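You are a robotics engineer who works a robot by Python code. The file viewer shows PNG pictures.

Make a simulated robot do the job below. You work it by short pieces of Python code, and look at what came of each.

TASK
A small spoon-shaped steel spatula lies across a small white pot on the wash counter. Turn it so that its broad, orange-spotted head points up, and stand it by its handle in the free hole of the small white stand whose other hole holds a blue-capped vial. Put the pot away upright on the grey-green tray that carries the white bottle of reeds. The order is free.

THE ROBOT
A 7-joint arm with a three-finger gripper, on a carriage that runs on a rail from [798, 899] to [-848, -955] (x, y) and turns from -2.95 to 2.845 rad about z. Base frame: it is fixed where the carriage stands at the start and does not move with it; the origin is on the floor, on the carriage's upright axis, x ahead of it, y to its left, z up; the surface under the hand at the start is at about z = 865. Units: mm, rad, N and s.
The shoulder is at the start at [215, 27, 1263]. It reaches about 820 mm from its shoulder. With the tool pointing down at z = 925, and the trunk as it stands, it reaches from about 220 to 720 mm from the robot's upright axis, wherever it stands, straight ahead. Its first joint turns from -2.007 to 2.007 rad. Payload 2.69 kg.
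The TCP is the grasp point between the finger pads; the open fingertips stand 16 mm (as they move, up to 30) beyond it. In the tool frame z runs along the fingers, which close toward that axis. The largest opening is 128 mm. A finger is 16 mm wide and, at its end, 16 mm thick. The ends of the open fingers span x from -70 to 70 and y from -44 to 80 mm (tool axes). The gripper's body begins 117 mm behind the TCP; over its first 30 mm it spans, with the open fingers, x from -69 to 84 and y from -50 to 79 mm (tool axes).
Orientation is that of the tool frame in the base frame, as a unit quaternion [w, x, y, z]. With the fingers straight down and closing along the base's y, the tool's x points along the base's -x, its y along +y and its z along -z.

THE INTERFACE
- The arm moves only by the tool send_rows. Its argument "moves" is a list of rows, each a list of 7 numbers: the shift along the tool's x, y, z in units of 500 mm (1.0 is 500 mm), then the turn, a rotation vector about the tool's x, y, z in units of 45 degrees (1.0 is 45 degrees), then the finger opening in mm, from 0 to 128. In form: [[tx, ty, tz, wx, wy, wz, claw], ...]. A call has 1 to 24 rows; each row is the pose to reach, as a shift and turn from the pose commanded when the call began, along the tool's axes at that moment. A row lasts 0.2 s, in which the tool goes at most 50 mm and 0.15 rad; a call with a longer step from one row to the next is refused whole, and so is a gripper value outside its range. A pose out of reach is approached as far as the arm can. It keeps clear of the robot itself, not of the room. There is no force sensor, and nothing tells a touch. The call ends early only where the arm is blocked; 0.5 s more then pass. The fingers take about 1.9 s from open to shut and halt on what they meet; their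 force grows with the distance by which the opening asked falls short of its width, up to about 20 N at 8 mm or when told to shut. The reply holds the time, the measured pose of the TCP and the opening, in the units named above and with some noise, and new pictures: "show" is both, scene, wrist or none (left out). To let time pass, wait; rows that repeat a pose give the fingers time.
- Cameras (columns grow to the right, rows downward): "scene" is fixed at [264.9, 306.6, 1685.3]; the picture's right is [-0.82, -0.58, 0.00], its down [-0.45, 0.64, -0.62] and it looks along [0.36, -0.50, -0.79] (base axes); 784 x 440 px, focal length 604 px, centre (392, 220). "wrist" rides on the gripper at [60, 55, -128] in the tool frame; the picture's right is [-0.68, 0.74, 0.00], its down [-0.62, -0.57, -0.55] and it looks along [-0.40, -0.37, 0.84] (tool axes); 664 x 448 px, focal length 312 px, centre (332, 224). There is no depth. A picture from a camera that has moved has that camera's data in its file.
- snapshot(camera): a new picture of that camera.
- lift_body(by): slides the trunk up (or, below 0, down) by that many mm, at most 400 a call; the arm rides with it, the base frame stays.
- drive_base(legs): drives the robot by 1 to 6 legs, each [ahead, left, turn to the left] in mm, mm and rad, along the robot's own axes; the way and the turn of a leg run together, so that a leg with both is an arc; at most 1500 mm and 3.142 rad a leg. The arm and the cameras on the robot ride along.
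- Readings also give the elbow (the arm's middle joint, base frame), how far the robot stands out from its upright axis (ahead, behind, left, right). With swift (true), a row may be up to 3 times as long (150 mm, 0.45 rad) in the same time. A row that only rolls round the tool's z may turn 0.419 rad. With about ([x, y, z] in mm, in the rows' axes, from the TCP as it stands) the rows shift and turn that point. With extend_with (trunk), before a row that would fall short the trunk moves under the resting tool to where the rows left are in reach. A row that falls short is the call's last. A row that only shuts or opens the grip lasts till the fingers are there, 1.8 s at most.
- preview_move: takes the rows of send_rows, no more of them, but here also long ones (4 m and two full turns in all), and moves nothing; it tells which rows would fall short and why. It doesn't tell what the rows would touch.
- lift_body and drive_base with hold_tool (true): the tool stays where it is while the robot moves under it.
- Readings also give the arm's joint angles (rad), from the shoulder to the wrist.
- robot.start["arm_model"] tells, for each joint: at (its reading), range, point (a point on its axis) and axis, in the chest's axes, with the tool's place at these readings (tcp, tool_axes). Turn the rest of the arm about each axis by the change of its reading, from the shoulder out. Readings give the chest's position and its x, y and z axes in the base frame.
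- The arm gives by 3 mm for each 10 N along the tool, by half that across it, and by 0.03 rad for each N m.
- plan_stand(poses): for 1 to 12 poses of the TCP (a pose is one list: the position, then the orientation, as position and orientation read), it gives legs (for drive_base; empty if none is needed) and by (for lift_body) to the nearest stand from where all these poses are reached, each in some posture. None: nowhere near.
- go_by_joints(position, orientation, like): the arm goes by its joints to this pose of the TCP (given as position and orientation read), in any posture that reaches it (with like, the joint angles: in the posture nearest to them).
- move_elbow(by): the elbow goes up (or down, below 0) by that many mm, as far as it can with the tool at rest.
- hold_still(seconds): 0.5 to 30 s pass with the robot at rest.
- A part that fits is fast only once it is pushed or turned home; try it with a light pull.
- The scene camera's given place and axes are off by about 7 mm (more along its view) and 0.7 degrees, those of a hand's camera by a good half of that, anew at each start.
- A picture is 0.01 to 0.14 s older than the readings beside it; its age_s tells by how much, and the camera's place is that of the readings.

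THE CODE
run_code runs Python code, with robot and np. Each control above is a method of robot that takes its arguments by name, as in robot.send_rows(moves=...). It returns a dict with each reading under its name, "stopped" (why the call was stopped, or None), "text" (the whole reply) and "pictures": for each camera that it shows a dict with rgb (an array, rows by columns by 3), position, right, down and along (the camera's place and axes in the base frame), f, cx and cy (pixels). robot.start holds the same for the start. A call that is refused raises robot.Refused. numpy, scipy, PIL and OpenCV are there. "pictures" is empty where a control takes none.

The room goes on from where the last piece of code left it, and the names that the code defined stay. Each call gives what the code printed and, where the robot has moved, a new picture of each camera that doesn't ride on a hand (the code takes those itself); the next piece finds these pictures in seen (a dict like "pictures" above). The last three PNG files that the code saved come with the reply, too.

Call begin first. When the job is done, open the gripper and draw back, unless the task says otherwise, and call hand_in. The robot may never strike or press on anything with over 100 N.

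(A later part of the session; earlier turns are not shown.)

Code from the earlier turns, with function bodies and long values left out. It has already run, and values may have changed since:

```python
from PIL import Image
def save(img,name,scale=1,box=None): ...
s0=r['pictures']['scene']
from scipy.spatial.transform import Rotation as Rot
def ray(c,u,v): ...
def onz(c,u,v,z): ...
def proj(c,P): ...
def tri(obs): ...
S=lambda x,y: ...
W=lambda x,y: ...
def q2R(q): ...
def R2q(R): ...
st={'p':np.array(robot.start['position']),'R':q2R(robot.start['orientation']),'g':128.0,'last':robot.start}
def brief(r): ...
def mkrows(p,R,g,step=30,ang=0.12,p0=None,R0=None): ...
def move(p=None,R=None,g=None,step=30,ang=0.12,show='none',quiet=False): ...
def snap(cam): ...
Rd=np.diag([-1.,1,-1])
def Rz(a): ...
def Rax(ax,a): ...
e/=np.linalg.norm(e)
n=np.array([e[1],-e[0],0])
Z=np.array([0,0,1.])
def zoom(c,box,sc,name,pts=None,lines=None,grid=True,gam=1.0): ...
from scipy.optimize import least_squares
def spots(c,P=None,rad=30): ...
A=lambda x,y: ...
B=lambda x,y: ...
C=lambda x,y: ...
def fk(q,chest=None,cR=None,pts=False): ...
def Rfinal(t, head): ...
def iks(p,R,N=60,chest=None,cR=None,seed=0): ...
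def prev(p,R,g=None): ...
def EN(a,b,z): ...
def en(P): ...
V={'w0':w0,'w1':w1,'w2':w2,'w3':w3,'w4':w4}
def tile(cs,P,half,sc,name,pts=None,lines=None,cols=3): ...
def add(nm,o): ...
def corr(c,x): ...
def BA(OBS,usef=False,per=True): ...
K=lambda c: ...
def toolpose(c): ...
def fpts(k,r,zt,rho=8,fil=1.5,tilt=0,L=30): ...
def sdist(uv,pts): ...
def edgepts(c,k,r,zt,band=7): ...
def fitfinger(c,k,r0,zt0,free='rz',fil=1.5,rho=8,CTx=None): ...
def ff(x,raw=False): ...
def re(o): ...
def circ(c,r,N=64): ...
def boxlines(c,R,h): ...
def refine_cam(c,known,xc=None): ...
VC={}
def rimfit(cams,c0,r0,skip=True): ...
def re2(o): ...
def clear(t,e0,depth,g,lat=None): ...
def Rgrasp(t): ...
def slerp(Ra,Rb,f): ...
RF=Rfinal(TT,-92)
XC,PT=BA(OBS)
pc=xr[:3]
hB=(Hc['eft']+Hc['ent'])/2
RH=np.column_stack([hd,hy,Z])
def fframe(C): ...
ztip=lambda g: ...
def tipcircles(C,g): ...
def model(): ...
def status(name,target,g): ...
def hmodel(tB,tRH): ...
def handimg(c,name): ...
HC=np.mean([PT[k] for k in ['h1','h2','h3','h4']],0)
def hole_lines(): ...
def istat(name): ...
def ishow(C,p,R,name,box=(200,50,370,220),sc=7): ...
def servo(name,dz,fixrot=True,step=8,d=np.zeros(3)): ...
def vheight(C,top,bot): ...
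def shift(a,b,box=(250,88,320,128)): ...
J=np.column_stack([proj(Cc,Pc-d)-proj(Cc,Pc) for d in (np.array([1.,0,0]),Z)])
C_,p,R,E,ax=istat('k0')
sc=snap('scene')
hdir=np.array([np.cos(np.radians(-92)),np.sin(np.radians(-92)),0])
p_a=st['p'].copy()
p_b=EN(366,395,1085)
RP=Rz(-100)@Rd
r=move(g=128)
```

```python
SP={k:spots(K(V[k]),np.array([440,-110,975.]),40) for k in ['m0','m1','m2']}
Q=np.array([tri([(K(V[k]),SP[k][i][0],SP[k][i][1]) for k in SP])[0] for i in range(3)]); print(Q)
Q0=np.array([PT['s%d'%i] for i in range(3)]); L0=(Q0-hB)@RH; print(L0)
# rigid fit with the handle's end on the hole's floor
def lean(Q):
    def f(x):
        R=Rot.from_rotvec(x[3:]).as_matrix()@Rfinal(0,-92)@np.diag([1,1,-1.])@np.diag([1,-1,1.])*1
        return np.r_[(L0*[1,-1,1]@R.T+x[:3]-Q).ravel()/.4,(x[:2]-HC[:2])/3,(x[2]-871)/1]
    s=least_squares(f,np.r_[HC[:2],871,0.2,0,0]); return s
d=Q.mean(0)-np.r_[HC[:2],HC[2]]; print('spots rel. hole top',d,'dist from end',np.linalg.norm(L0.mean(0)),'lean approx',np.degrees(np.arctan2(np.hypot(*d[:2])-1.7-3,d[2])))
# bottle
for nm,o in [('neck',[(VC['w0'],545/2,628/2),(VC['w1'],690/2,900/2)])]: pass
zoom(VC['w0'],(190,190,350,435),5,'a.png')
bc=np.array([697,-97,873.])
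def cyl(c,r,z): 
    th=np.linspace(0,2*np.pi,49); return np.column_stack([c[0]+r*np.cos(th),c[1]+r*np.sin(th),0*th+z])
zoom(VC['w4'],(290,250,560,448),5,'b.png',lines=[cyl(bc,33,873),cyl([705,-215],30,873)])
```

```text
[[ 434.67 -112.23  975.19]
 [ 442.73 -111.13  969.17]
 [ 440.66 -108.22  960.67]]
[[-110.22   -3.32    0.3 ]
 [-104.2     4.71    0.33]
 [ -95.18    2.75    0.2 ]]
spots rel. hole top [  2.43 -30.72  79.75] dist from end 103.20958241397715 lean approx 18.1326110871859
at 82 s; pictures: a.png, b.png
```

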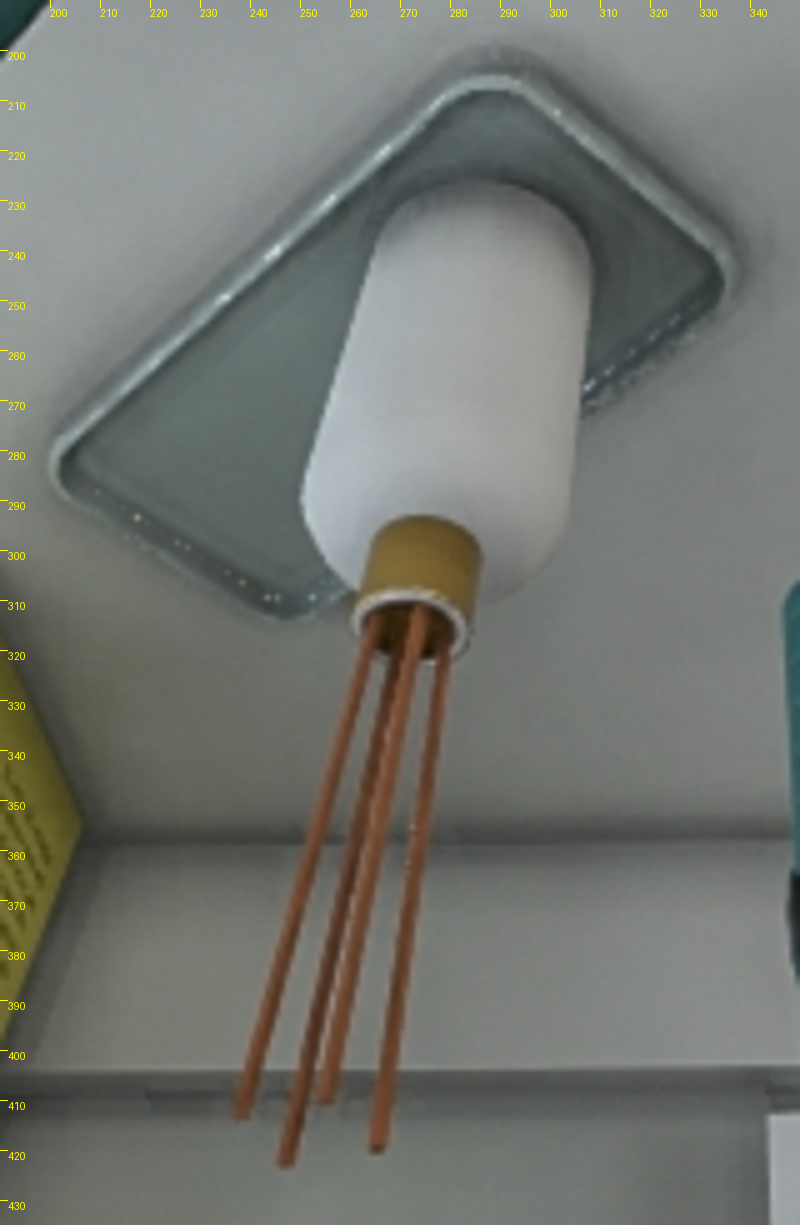

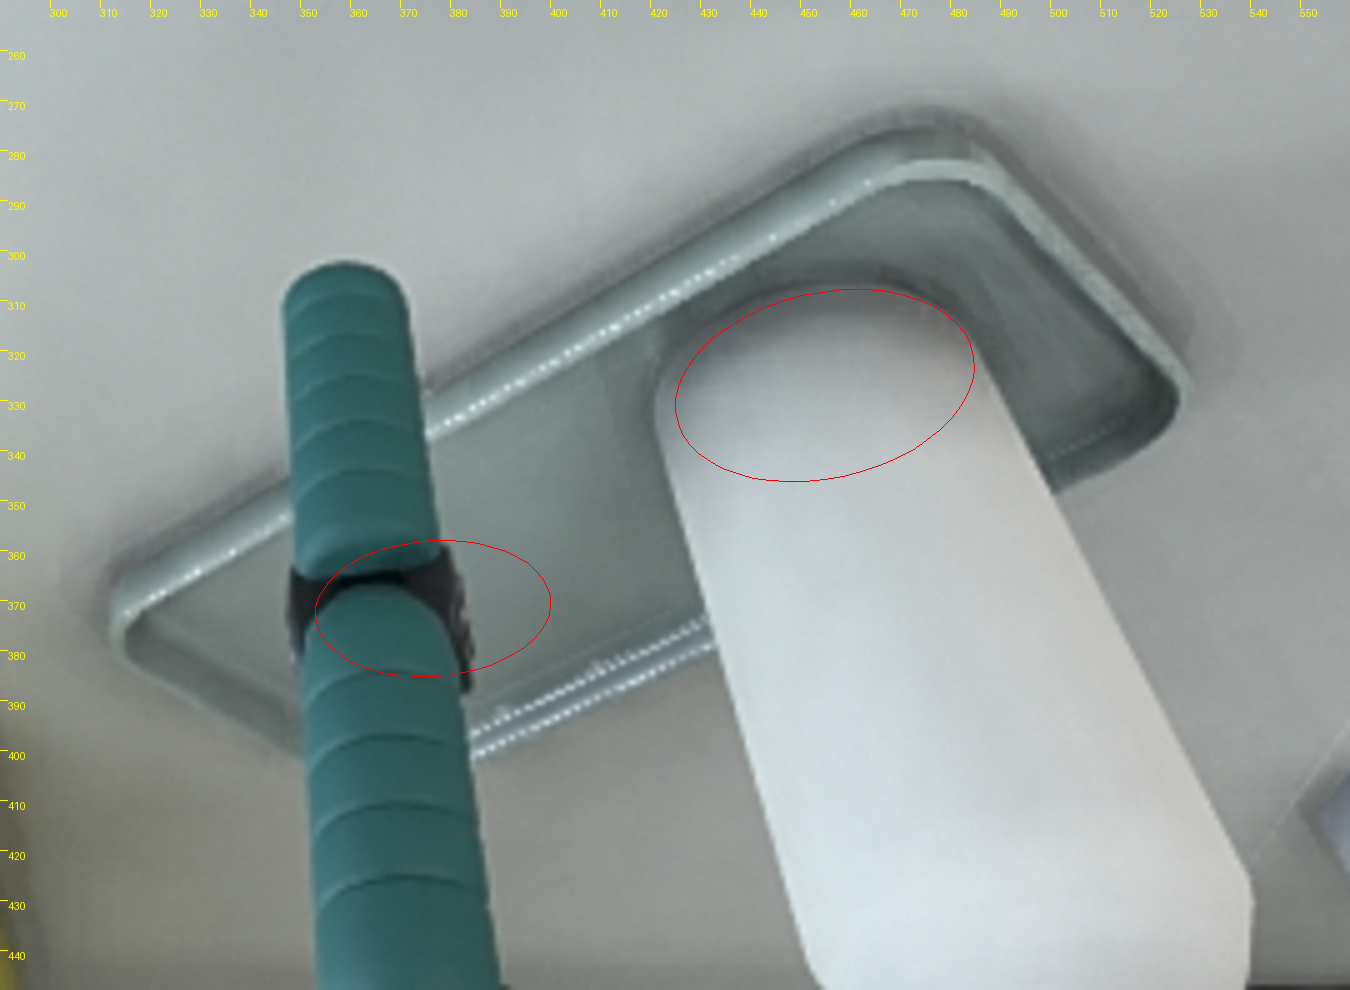

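```python
for u,v in [(238,413),(247,423),(255,410),(265,420)]: print('reed',onz(VC['w0'],u,v,1136),onz(VC['w0'],u,v,1120))
RT=Rz(-150)@Rd
for z in (1070,910):
    prev([703,-222,z],RT)
print(robot.plan_stand(poses=[[703,-222,910]+R2q(RT),[703,-222,1070]+R2q(RT),[548,0,905]+R2q(RP),[548,0,1070]+R2q(RP)])['text'])
for d in (100,150,200,250):
    ch=np.array(st['last']['chest position'])+d*e
    for P,R in [([703,-222,910],RT),([703,-222,1060],RT),([548,0,905],RP)]:
        sol=iks(np.array(P,float),R,6,chest=ch); print(d,P,len(sol),sol[0] if sol else None)
```

```text
reed [ 690.99 -114.63 1136.  ] [ 709.1 -143.8 1120. ]
reed [ 709.29 -123.52 1136.  ] [ 729.31 -153.63 1120.  ]
reed [ 698.37  -98.34 1136.  ] [ 717.25 -125.8  1120.  ]
reed [ 717.4  -105.85 1136.  ] [ 738.27 -134.1  1120.  ]
PREVIEW every row is in reach
PREVIEW would fall short: row 8 (row 8: the arm can't take that pose from this posture; short by 8.0 mm and 0.017 rad; the last pose is in reach with the trunk moved by -50.0 mm; with extend_with the robot looks for a place from which the rows are in reach)
legs: [[107.9, 121.6, 0.0], [0.0, 0.0, -0.524]]
by: 0.0
100 [703, -222, 910] 2 [ 0.16  0.41  1.42  0.75 -2.83 -1.14 -0.78]
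100 [703, -222, 1060] 0 None
100 [548, 0, 905] 3 [ 0.58 -0.62  0.97  2.18 -2.83 -0.   -1.66]
150 [703, -222, 910] 2 [ 0.09  0.59  1.42  0.75 -2.83 -1.14 -0.9 ]
150 [703, -222, 1060] 1 [ 0.17  0.5   1.05  0.92 -0.4   1.39  1.56]
150 [548, 0, 905] 3 [ 0.9  -0.94  0.97  2.18 -2.23 -0.   -2.26]
200 [703, -222, 910] 3 [ 0.1   0.69  1.42  0.75 -2.83 -1.14 -1.  ]
200 [703, -222, 1060] 0 None
200 [548, 0, 905] 2 [ 1.15 -1.13  0.97  2.18 -2.83 -0.   -1.72]
250 [703, -222, 910] 1 [ 0.05  0.85  1.51  0.53 -0.36  1.29  1.36]
250 [703, -222, 1060] 1 [ 1.42 -0.91  1.23  0.51 -0.51  1.67  1.6 ]
250 [548, 0, 905] 3 [-0.33  1.26  0.97  2.17 -2.83 -0.   -2.64]
at 82 s; pictures: scene
```

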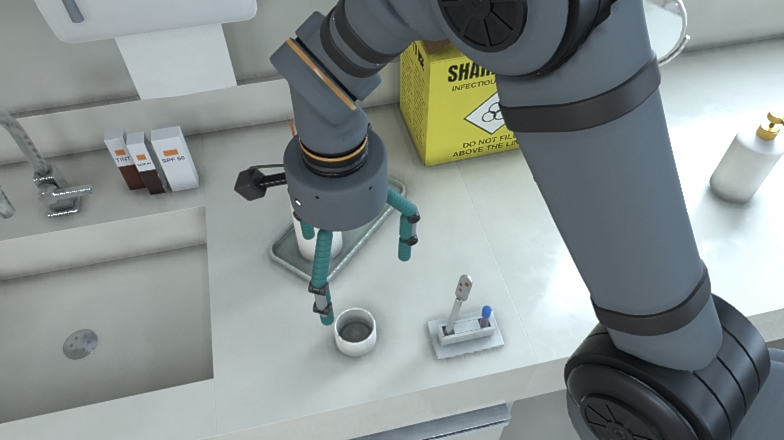

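```python
r=robot.drive_base(legs=[[119.5,134.6,0]],hold_tool=True); print(r['text'])
st['last']=r; st['p']=np.array(r['position']); st['R']=q2R(r['orientation'])
r=move(p=[548,0,1040],R=RP,step=20)
V['p0']=snap('wrist')
zoom(K(V['p0']),(260,40,460,340),4,'a.png',lines=[circ(pc,27),circ(pc,29.3)]+hole_lines())
xr2=rimfit([K(V['p0'])],pc,27.1,skip=False) if False else None
```

```text
time: 85.5
position: [538.3, 7.7, 1085.5]
orientation: [0.0, 0.767, 0.642, -0.001]
gripper_width: 128.4
joint angles: [-0.105, 0.714, 0.248, 2.384, -0.148, 0.59, 0.983]
elbow: [421.8, 91.8, 1552.1]
trunk travel left (down, up): [-900.0, 90.0]
robot x, y, heading: [118.0, 129.8, -0.003]
stands out: [909.0, 1195.0, 1005.0, 1328.0]
chest position: [120.5, 132.8, 1283.6]
chest axes: [[1.0, -0.0016, -0.0009], [0.0016, 1.0, -0.0002], [0.0009, 0.0002, 1.0]]
t 86.6 pos [548.4, -0.6, 1040.7] err [ 0.4 -0.6  0.7] rot err deg [ 0.01  0.16 -0.14] g 128.4 stopped None 
  J [-0.113, 0.728, 0.435, 2.37, -0.099, 0.393, 1.03] elbow [456.9, 60.1, 1528.2]
at 87 s; pictures: scene, a.png
```

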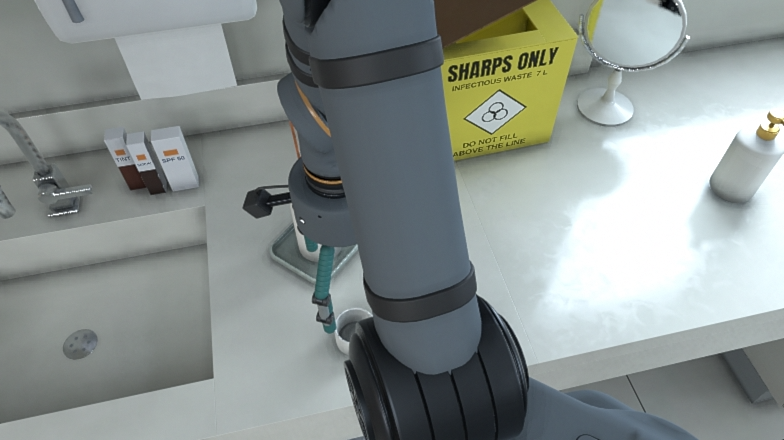

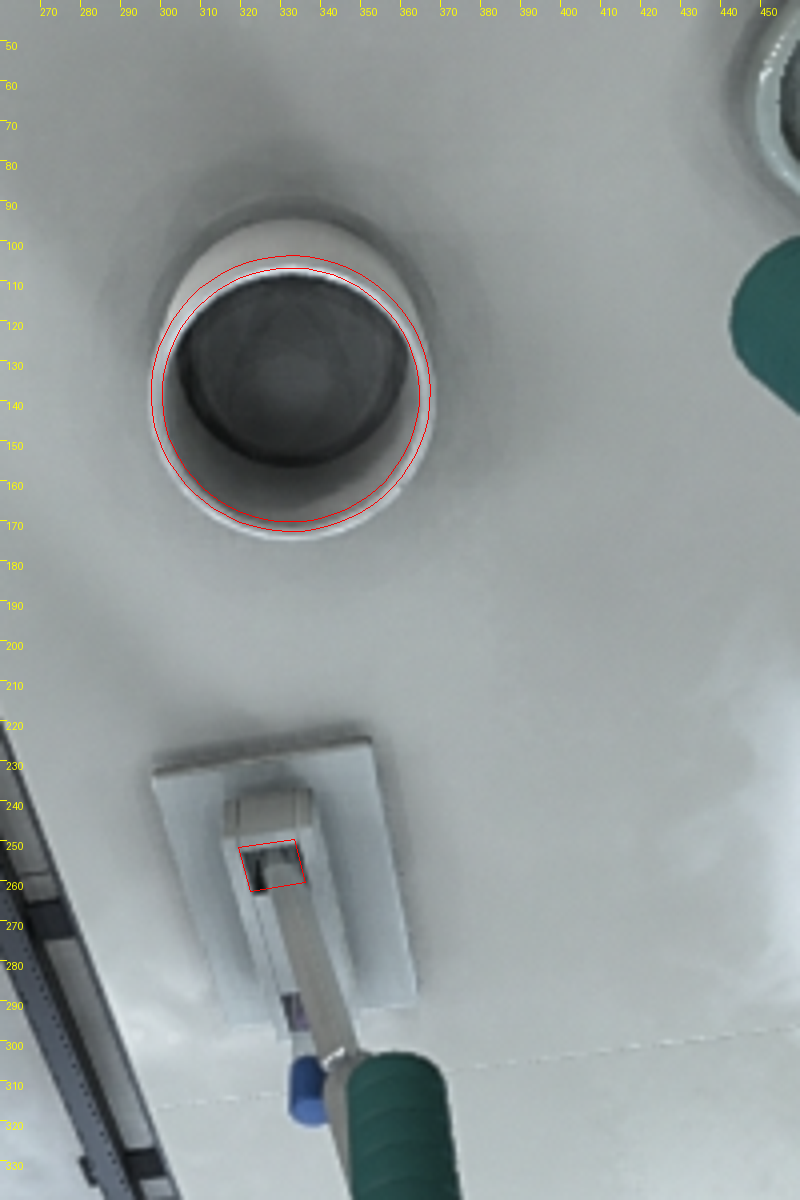

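```python
pP=np.r_[pc[:2]+[-0.8,-1.0],0]
r=move(p=pP+975*Z,g=92,step=18)
C_=K(snap('wrist')); p,R=fframe(C_); print(p,st['p']-p)
off=st['p']-p
r=move(p=pP+909*Z+off*[.7,.7,.5],step=12)
V['p1']=snap('wrist'); C_=K(V['p1']); p,R=fframe(C_); print(p,pP)
zoom(C_,(150,60,520,350),4,'a.png',lines=[circ(pc,27),circ(pc,29.3)])
```

```text
t 87.8 pos [549.1, -1.3, 975.2] err [2.39 0.05 0.2 ] rot err deg [ 0.01  0.16 -0.14] g 92.0 stopped None 
  J [-0.143, 0.773, 0.677, 2.36, -0.031, 0.126, 1.082] elbow [500.3, 32.6, 1484.5]
[549.61   0.62 975.84] [-2.9  -1.97 -0.84]
t 89.3 pos [545.2, -2.9, 908.2] err [ 0.52 -0.17 -0.38] rot err deg [ 0.01  0.16 -0.14] g 92.0 stopped None 
  J [-0.173, 0.826, 0.855, 2.316, 0.003, -0.031, 1.101] elbow [522.7, 12.3, 1424.9]
[544.93  -1.26 906.58] [546.71  -1.35   0.  ]
at 89 s; pictures: scene, a.png
```

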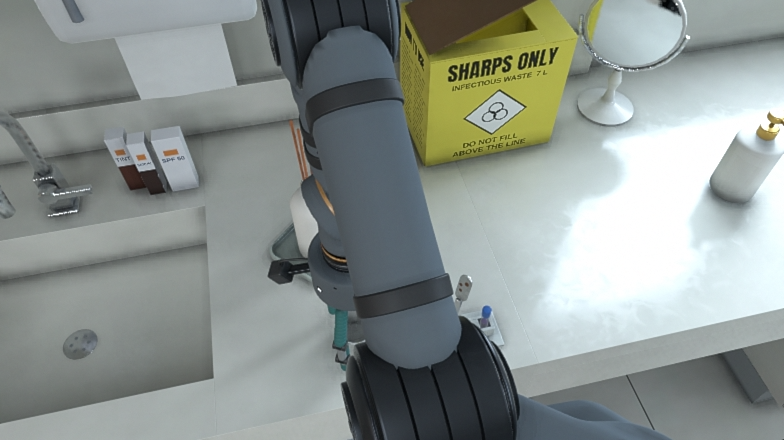

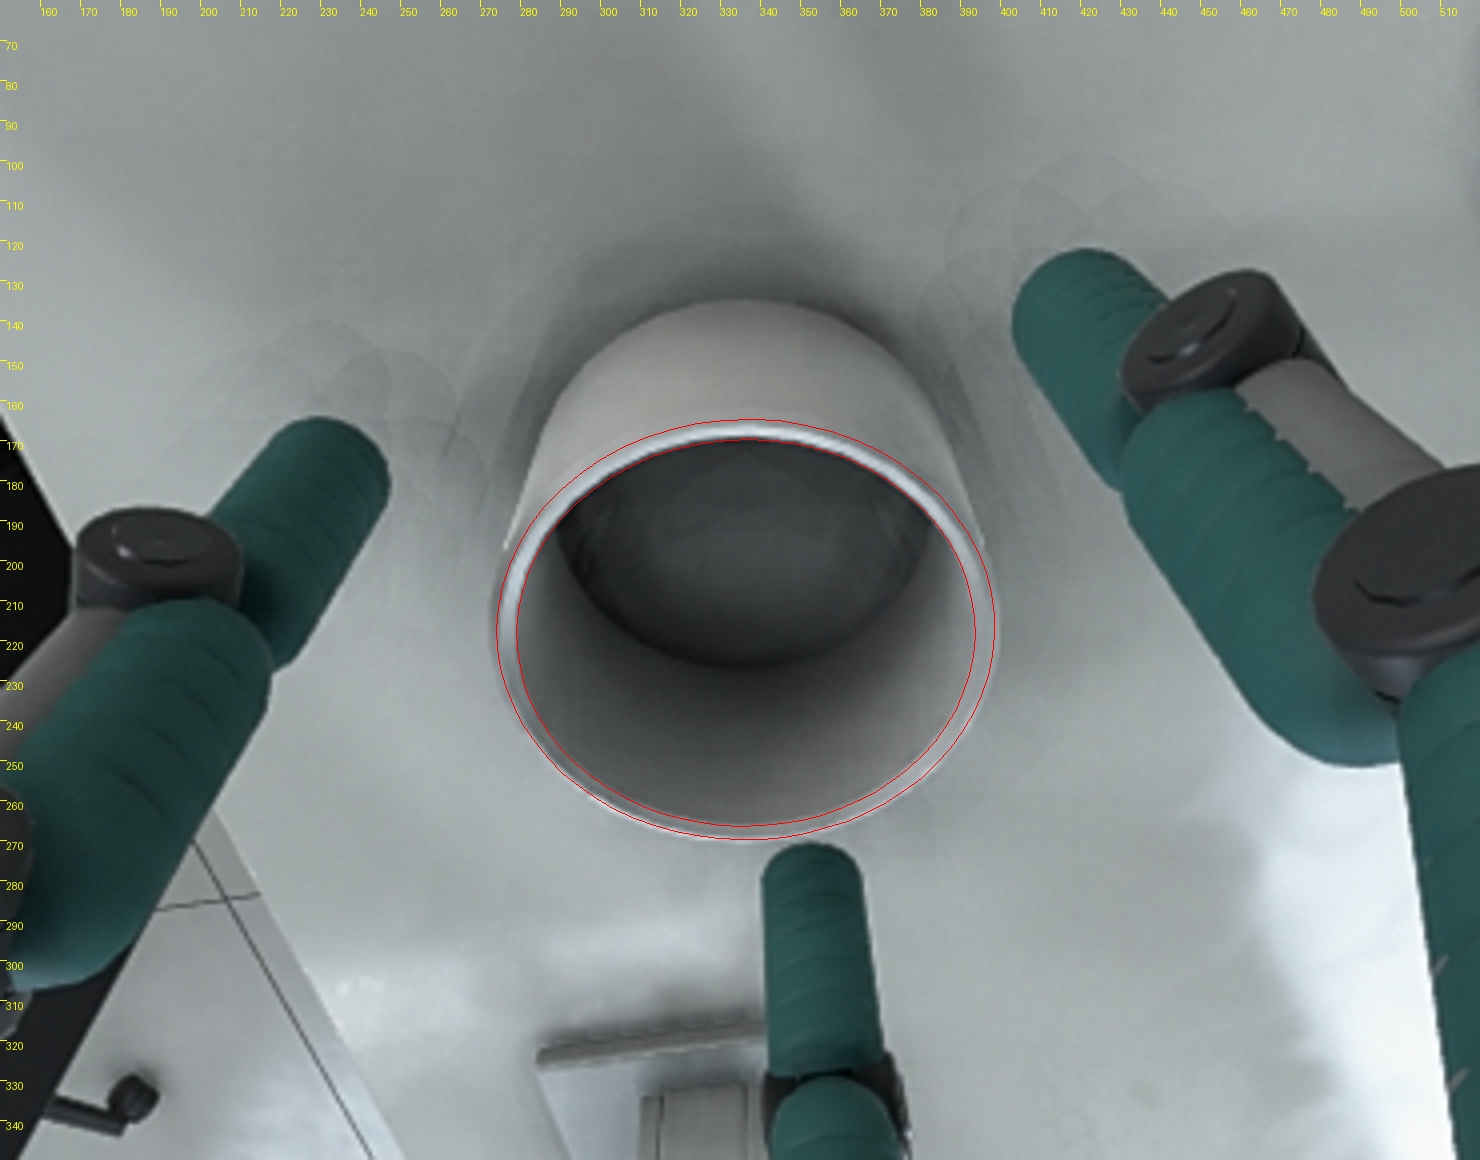

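```python
r=move(p=st['p']+[2.3,0.8,1.0],g=68,step=2)
r=robot.send_rows(moves=[[0,0,0,0,0,0,g] for g in (64,60,56,52,52)],show='none'); st['g']=52; brief(r)
zgrip=r['position'][2]; zcmd=st['p'][2]
V['p2']=snap('wrist'); print(fframe(K(V['p2']))[0])
r=move(p=st['p']+20*Z,step=5)
V['p3']=snap('wrist')
save(np.hstack([V[k]['rgb'][80:330,180:490] for k in ('p2','p3')]),'a.png',3)
```

```text
t 89.9 pos [546.7, -3.0, 910.6] err [-0.28 -1.07  1.02] rot err deg [ 0.01  0.16 -0.14] g 67.8 stopped None 
  J [-0.175, 0.82, 0.85, 2.314, 0.007, -0.021, 1.101] elbow [520.9, 15.1, 1422.8]
t 91.7 pos [547.0, -3.5, 910.7] err [ 0.02 -1.57  1.12] rot err deg [ 0.01  0.16 -0.14] g 59.5 stopped None 
  J [-0.173, 0.82, 0.848, 2.313, 0.003, -0.019, 1.103] elbow [520.9, 15.1, 1422.8]
[548.39  -1.52 909.02]
t 93.1 pos [546.4, -0.6, 930.0] err [-0.58  1.33  0.42] rot err deg [ 0.01  0.16 -0.14] g 59.5 stopped None 
  J [-0.147, 0.782, 0.805, 2.337, 0.002, 0.005, 1.105] elbow [518.0, 17.2, 1438.8]
at 93 s; pictures: scene, a.png
```

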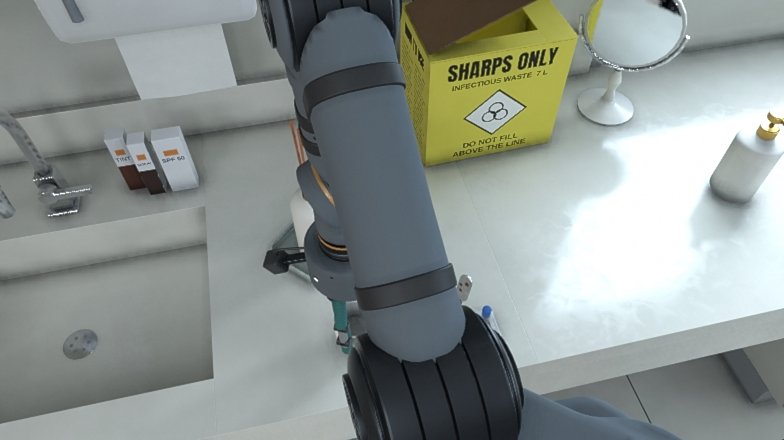

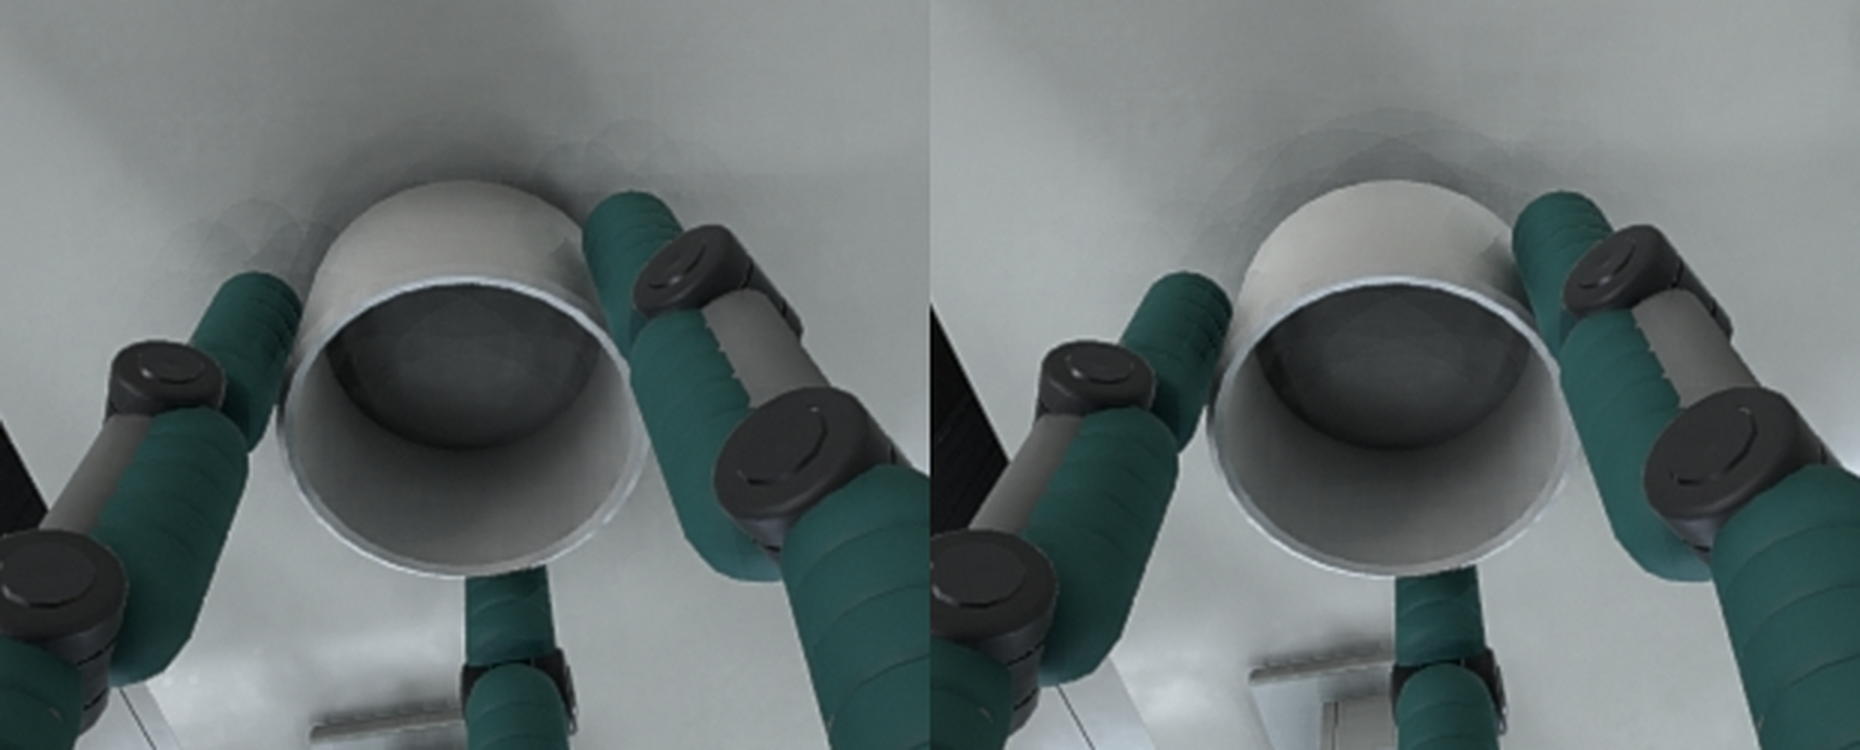

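```python
r=move(p=[548,0,1075],step=22)
prev([590,-205,1075],RP)
r=move(p=[590,-205,1075],step=25)
V['t0']=snap('wrist')
prev([620,-215,1075],RT)
r=move(p=[620,-215,1075],R=RT,step=20,ang=0.1)
V['t1']=snap('wrist')
save(V['t0']['rgb'],'a.png',2); save(V['t1']['rgb'],'b.png',2)
prev([703,-222,1075],RT)
```

```text
t 95.0 pos [547.3, 0.9, 1076.1] err [-0.7  0.9  1.1] rot err deg [-0.   -0.    0.02] g 59.5 stopped None 
  J [-0.192, 0.836, 0.288, 2.29, -0.168, 0.656, 0.929] elbow [423.6, 93.3, 1531.8]
PREVIEW every row is in reach
STOPPED time: 96.4
position: [564.2, -83.1, 1073.4]
orientation: [-0.005, 0.763, 0.646, 0.001]
gripper_width: 59.5
joint angles: [-0.012, 0.773, 0.419, 2.063, -0.199, 0.778, 0.77]
elbow: [445.6, 31.4, 1516.4]
joints allow a turn about the tool's z of: [2.269, -4.189]
trunk travel left (down, up): [-885.0, 105.0]
robot x, y, heading: [117.8, 129.7, -0.003]
stands out: [909.0, 1195.0, 1005.0, 1328.0]
chest position: [117.1, 134.8, 1268.9]
chest axes: [[1.0, -0.0018, 0.0009], [0.0018, 1.0, -0.0007], [-0.0009, 0.0007, 1.0]]
stopped in row 6: the arm was blocked; the commanded pose is now the measured one
PREVIEW every row is in reach
STOPPED time: 97.6
position: [562.3, -83.5, 1067.9]
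orientation: [-0.009, 0.785, 0.62, 0.0]
gripper_width: 59.5
joint angles: [-0.014, 0.78, 0.447, 2.047, -0.197, 0.778, 0.831]
elbow: [447.3, 27.4, 1512.2]
joints allow a turn about the tool's z of: [2.269, -4.189]
trunk travel left (down, up): [-886.0, 104.0]
robot x, y, heading: [117.9, 129.6, -0.003]
stands out: [909.0, 1194.0, 1006.0, 1329.0]
chest position: [115.5, 134.7, 1268.7]
chest axes: [[1.0, -0.0022, 0.0019], [0.0022, 1.0, -0.0018], [-0.0019, 0.0018, 1.0]]
stopped in row 3: the arm was blocked; the commanded pose is now the measured one
PREVIEW every row is in reach
at 98 s; pictures: scene, a.png, b.png
```

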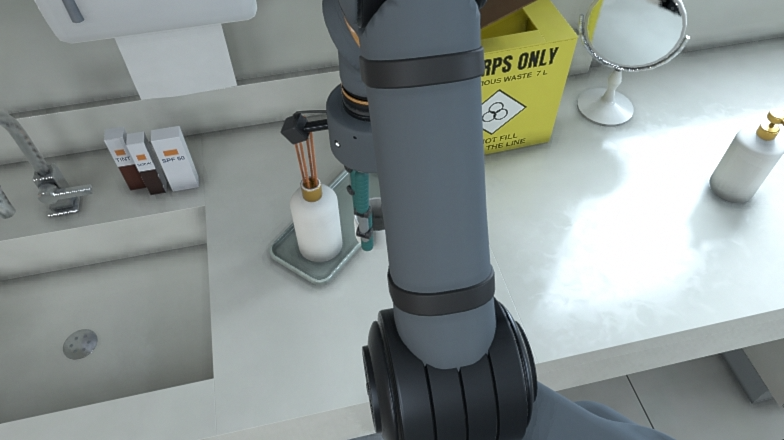

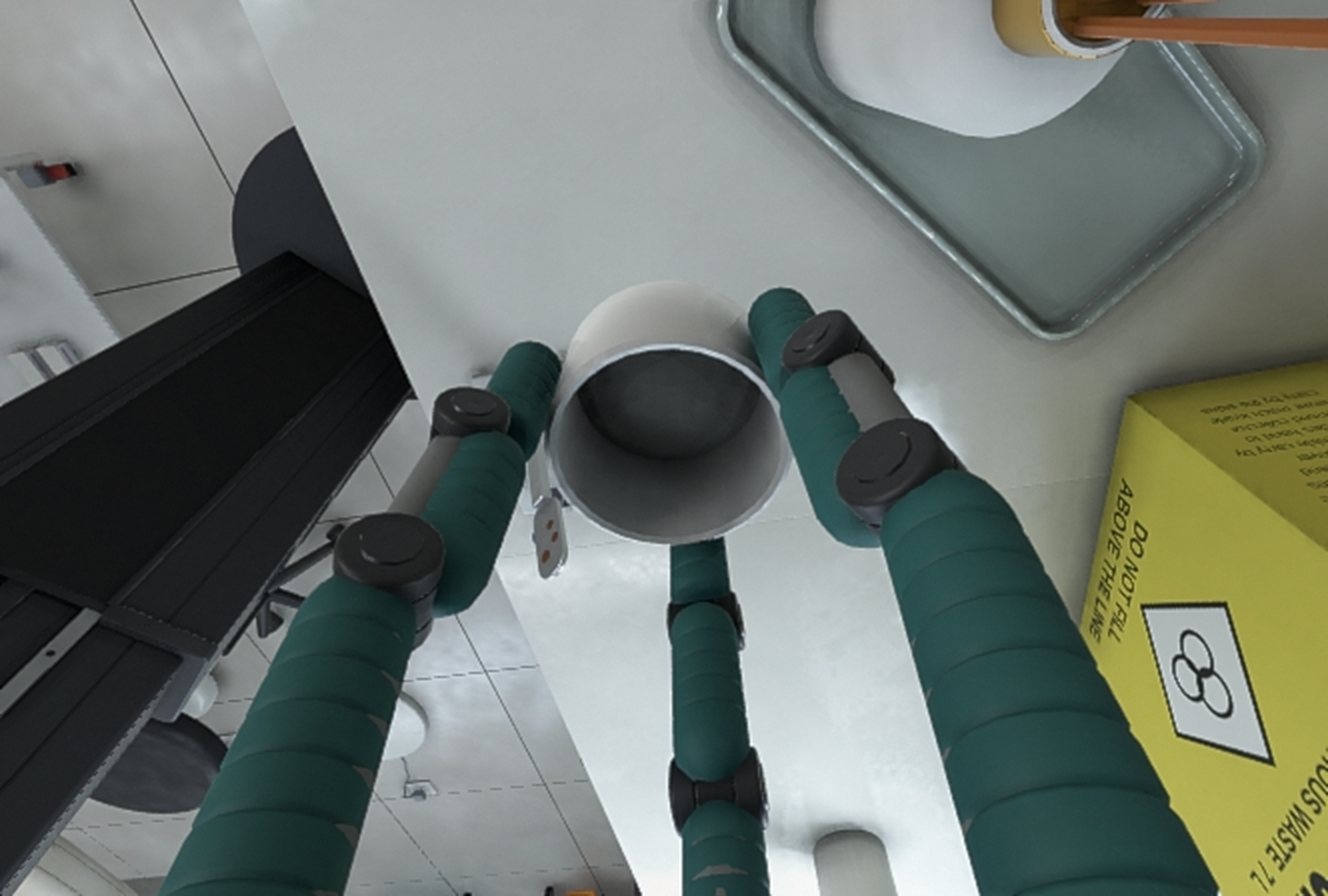

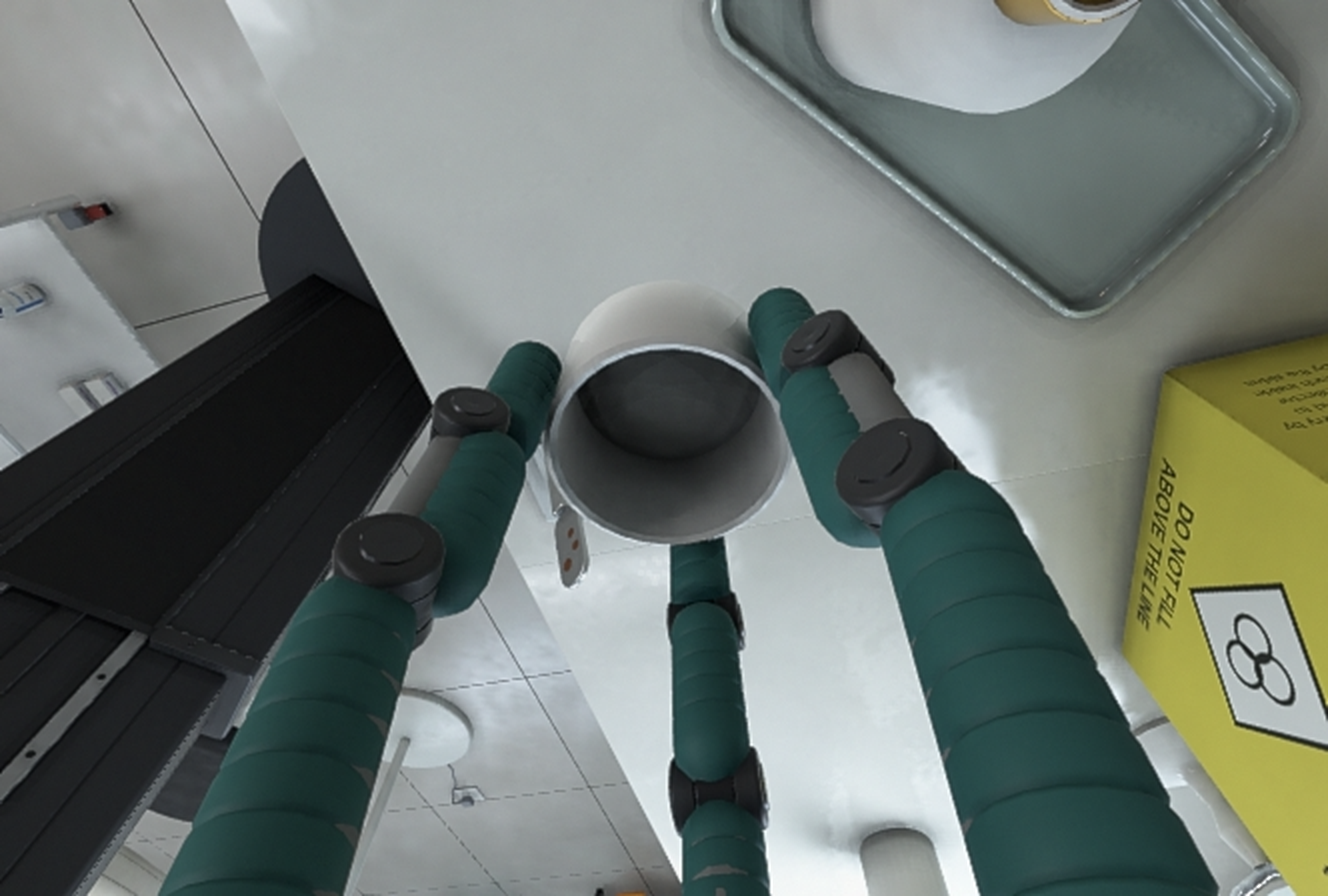

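```python
Jb=st['last']['joint angles']; pb_,Rb_,ptsb=fk(Jb,pts=True); print('joint points at the stop (e,n,z)',[en(x) for x in ptsb])
r=move(p=st['p']-35*n-8*Z,step=10); print(r['text'])
Image.fromarray(np.vstack([np.hstack([V[k]['rgb'] for k in ks]) for ks in (['f0','f1','i0'],['i3','m0','m1'])])).save('a.png')
```

```text
joint points at the stop (e,n,z) [array([ 217.43,   40.64, 1168.81]), array([ 323.88,  155.91, 1249.11]), array([ 323.88,  155.85, 1269.11]), array([ 318.45,  310.83, 1513.38]), array([ 315.91,  383.91, 1475.18]), array([ 312.54,  479.81, 1348.99]), array([ 312.81,  478.48, 1279.  ])]
t 98.9 pos [538.1, -62.2, 1061.4] err [ 1.81 -2.12  1.5 ] rot err deg [ 0.25  0.05 -0.16] g 59.5 stopped None 
  J [-0.058, 0.848, 0.389, 2.197, -0.166, 0.667, 0.838] elbow [432.9, 40.6, 1520.3]
time: 98.9
position: [538.1, -62.2, 1061.4]
orientation: [-0.011, 0.786, 0.619, 0.001]
gripper_width: 59.5
joint angles: [-0.058, 0.848, 0.389, 2.197, -0.166, 0.667, 0.838]
elbow: [432.9, 40.6, 1520.3]
joints allow a turn about the tool's z of: [2.269, -4.189]
trunk travel left (down, up): [-886.0, 104.0]
robot x, y, heading: [117.9, 129.7, -0.003]
stands out: [909.0, 1195.0, 1005.0, 1328.0]
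chest position: [119.1, 134.2, 1267.9]
chest axes: [[1.0, -0.0017, 0.0001], [0.0017, 1.0, -0.0001], [-0.0001, 0.0001, 1.0]]
at 99 s; pictures: scene, a.png
```

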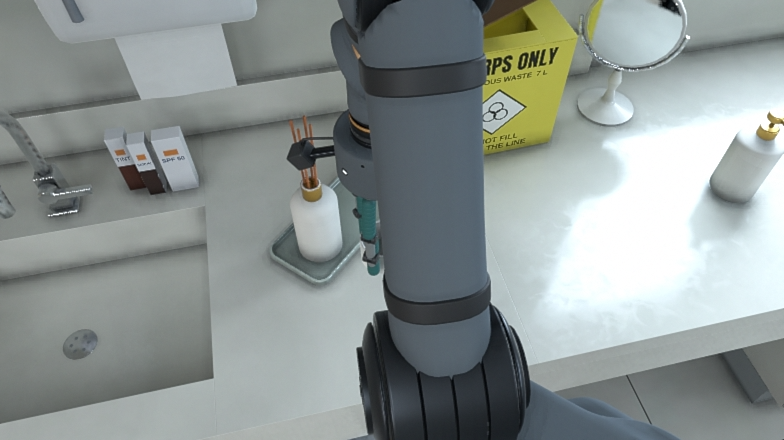

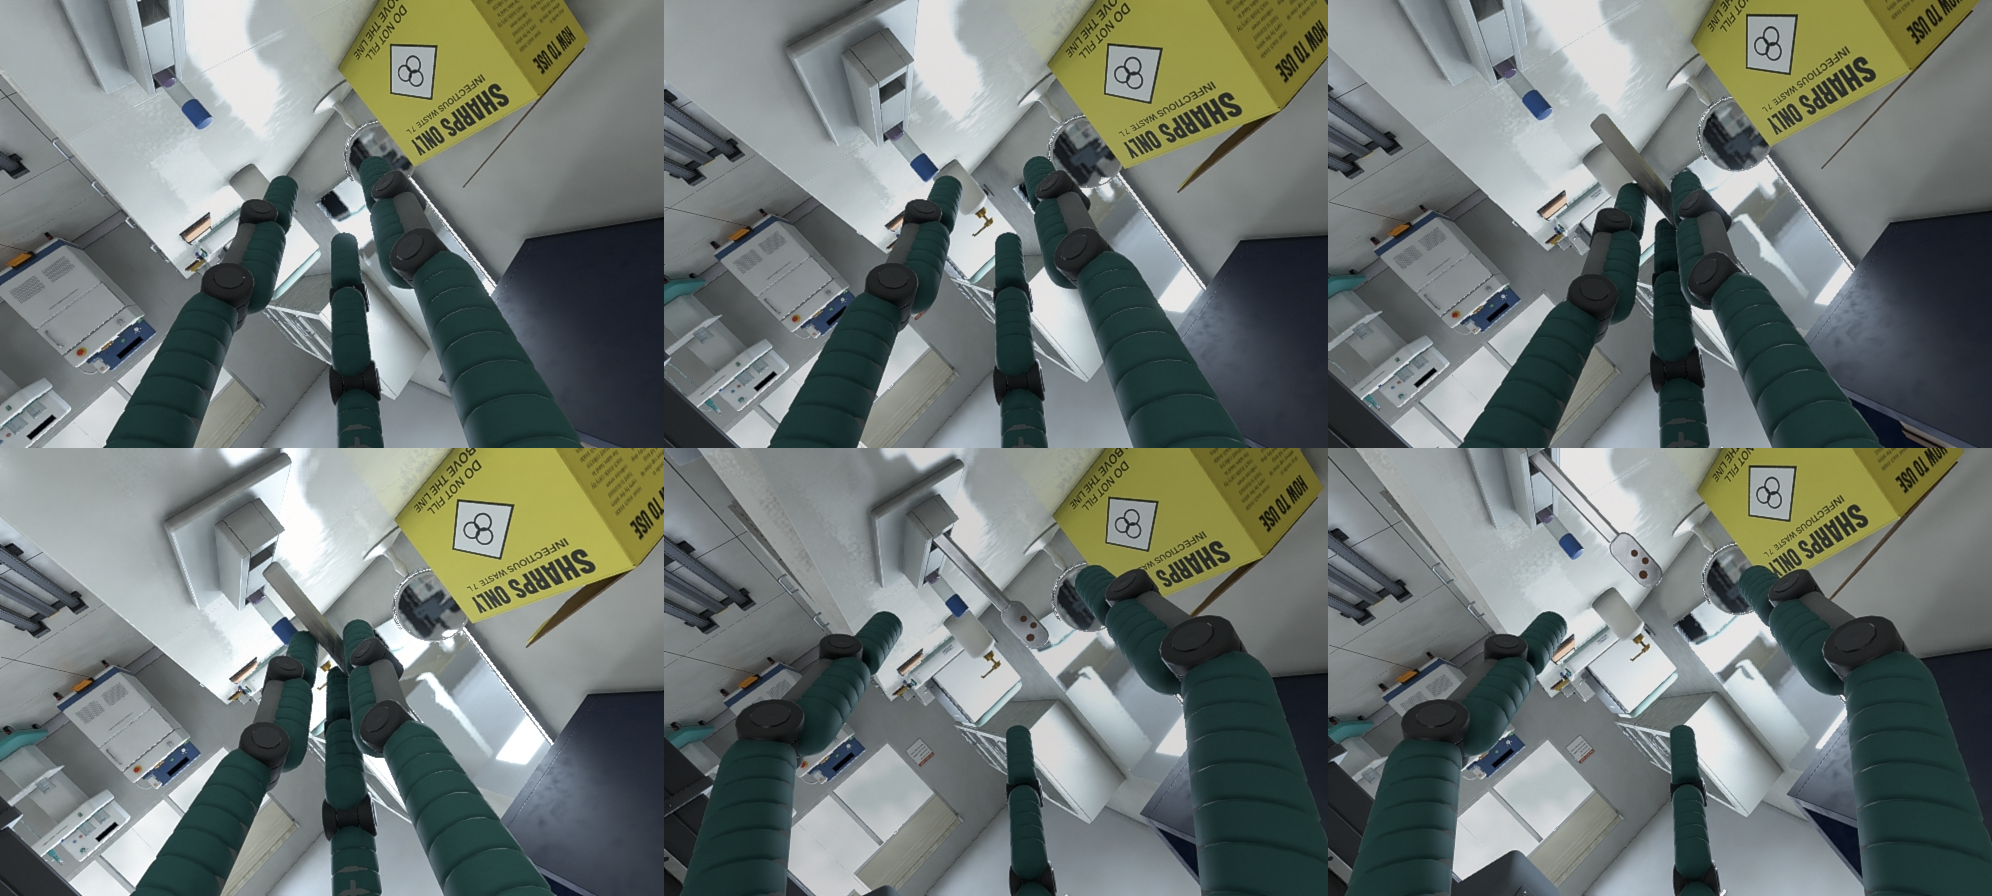

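```python
def tile2(items,half,sc,name,cols=3,gam=0.6):
    ims=[];org=[]
    for c,u,v in items:
        box=(int(u)-half,int(v)-half,int(u)+half,int(v)+half)
        zoom(c,box,sc,'/tmp/t.bmp',grid=False,gam=gam); ims.append(np.array(Image.open('/tmp/t.bmp'))); org.append(box[:2])
    while len(ims)%cols: ims.append(ims[0]*0)
    Image.fromarray(np.vstack([np.hstack(ims[i:i+cols]) for i in range(0,len(ims),cols)])).save(name)
    def pick(x,y):
        w=2*half*sc; i=int(x//w)+cols*int(y//w); return (K(items[i][0]),org[i][0]+(x%w)/sc,org[i][1]+(y%w)/sc)
    return pick
pk3=tile2([(V['f0'],526,239),(V['f1'],575,240),(V['i0'],562,223),(V['i3'],589,246),(V['m0'],477,366),(V['m1'],460,346),(V['i0'],465,368),(V['f1'],480,385)],30,7,'a.png',cols=4)
zoom(V['m1'],(420,170,664,448),4,'b.png',gam=.55)
zoom(V['i0'],(420,170,664,448),4,'c.png',gam=.55)
```

```text
at 99 s; pictures: a.png, b.png, c.png
```

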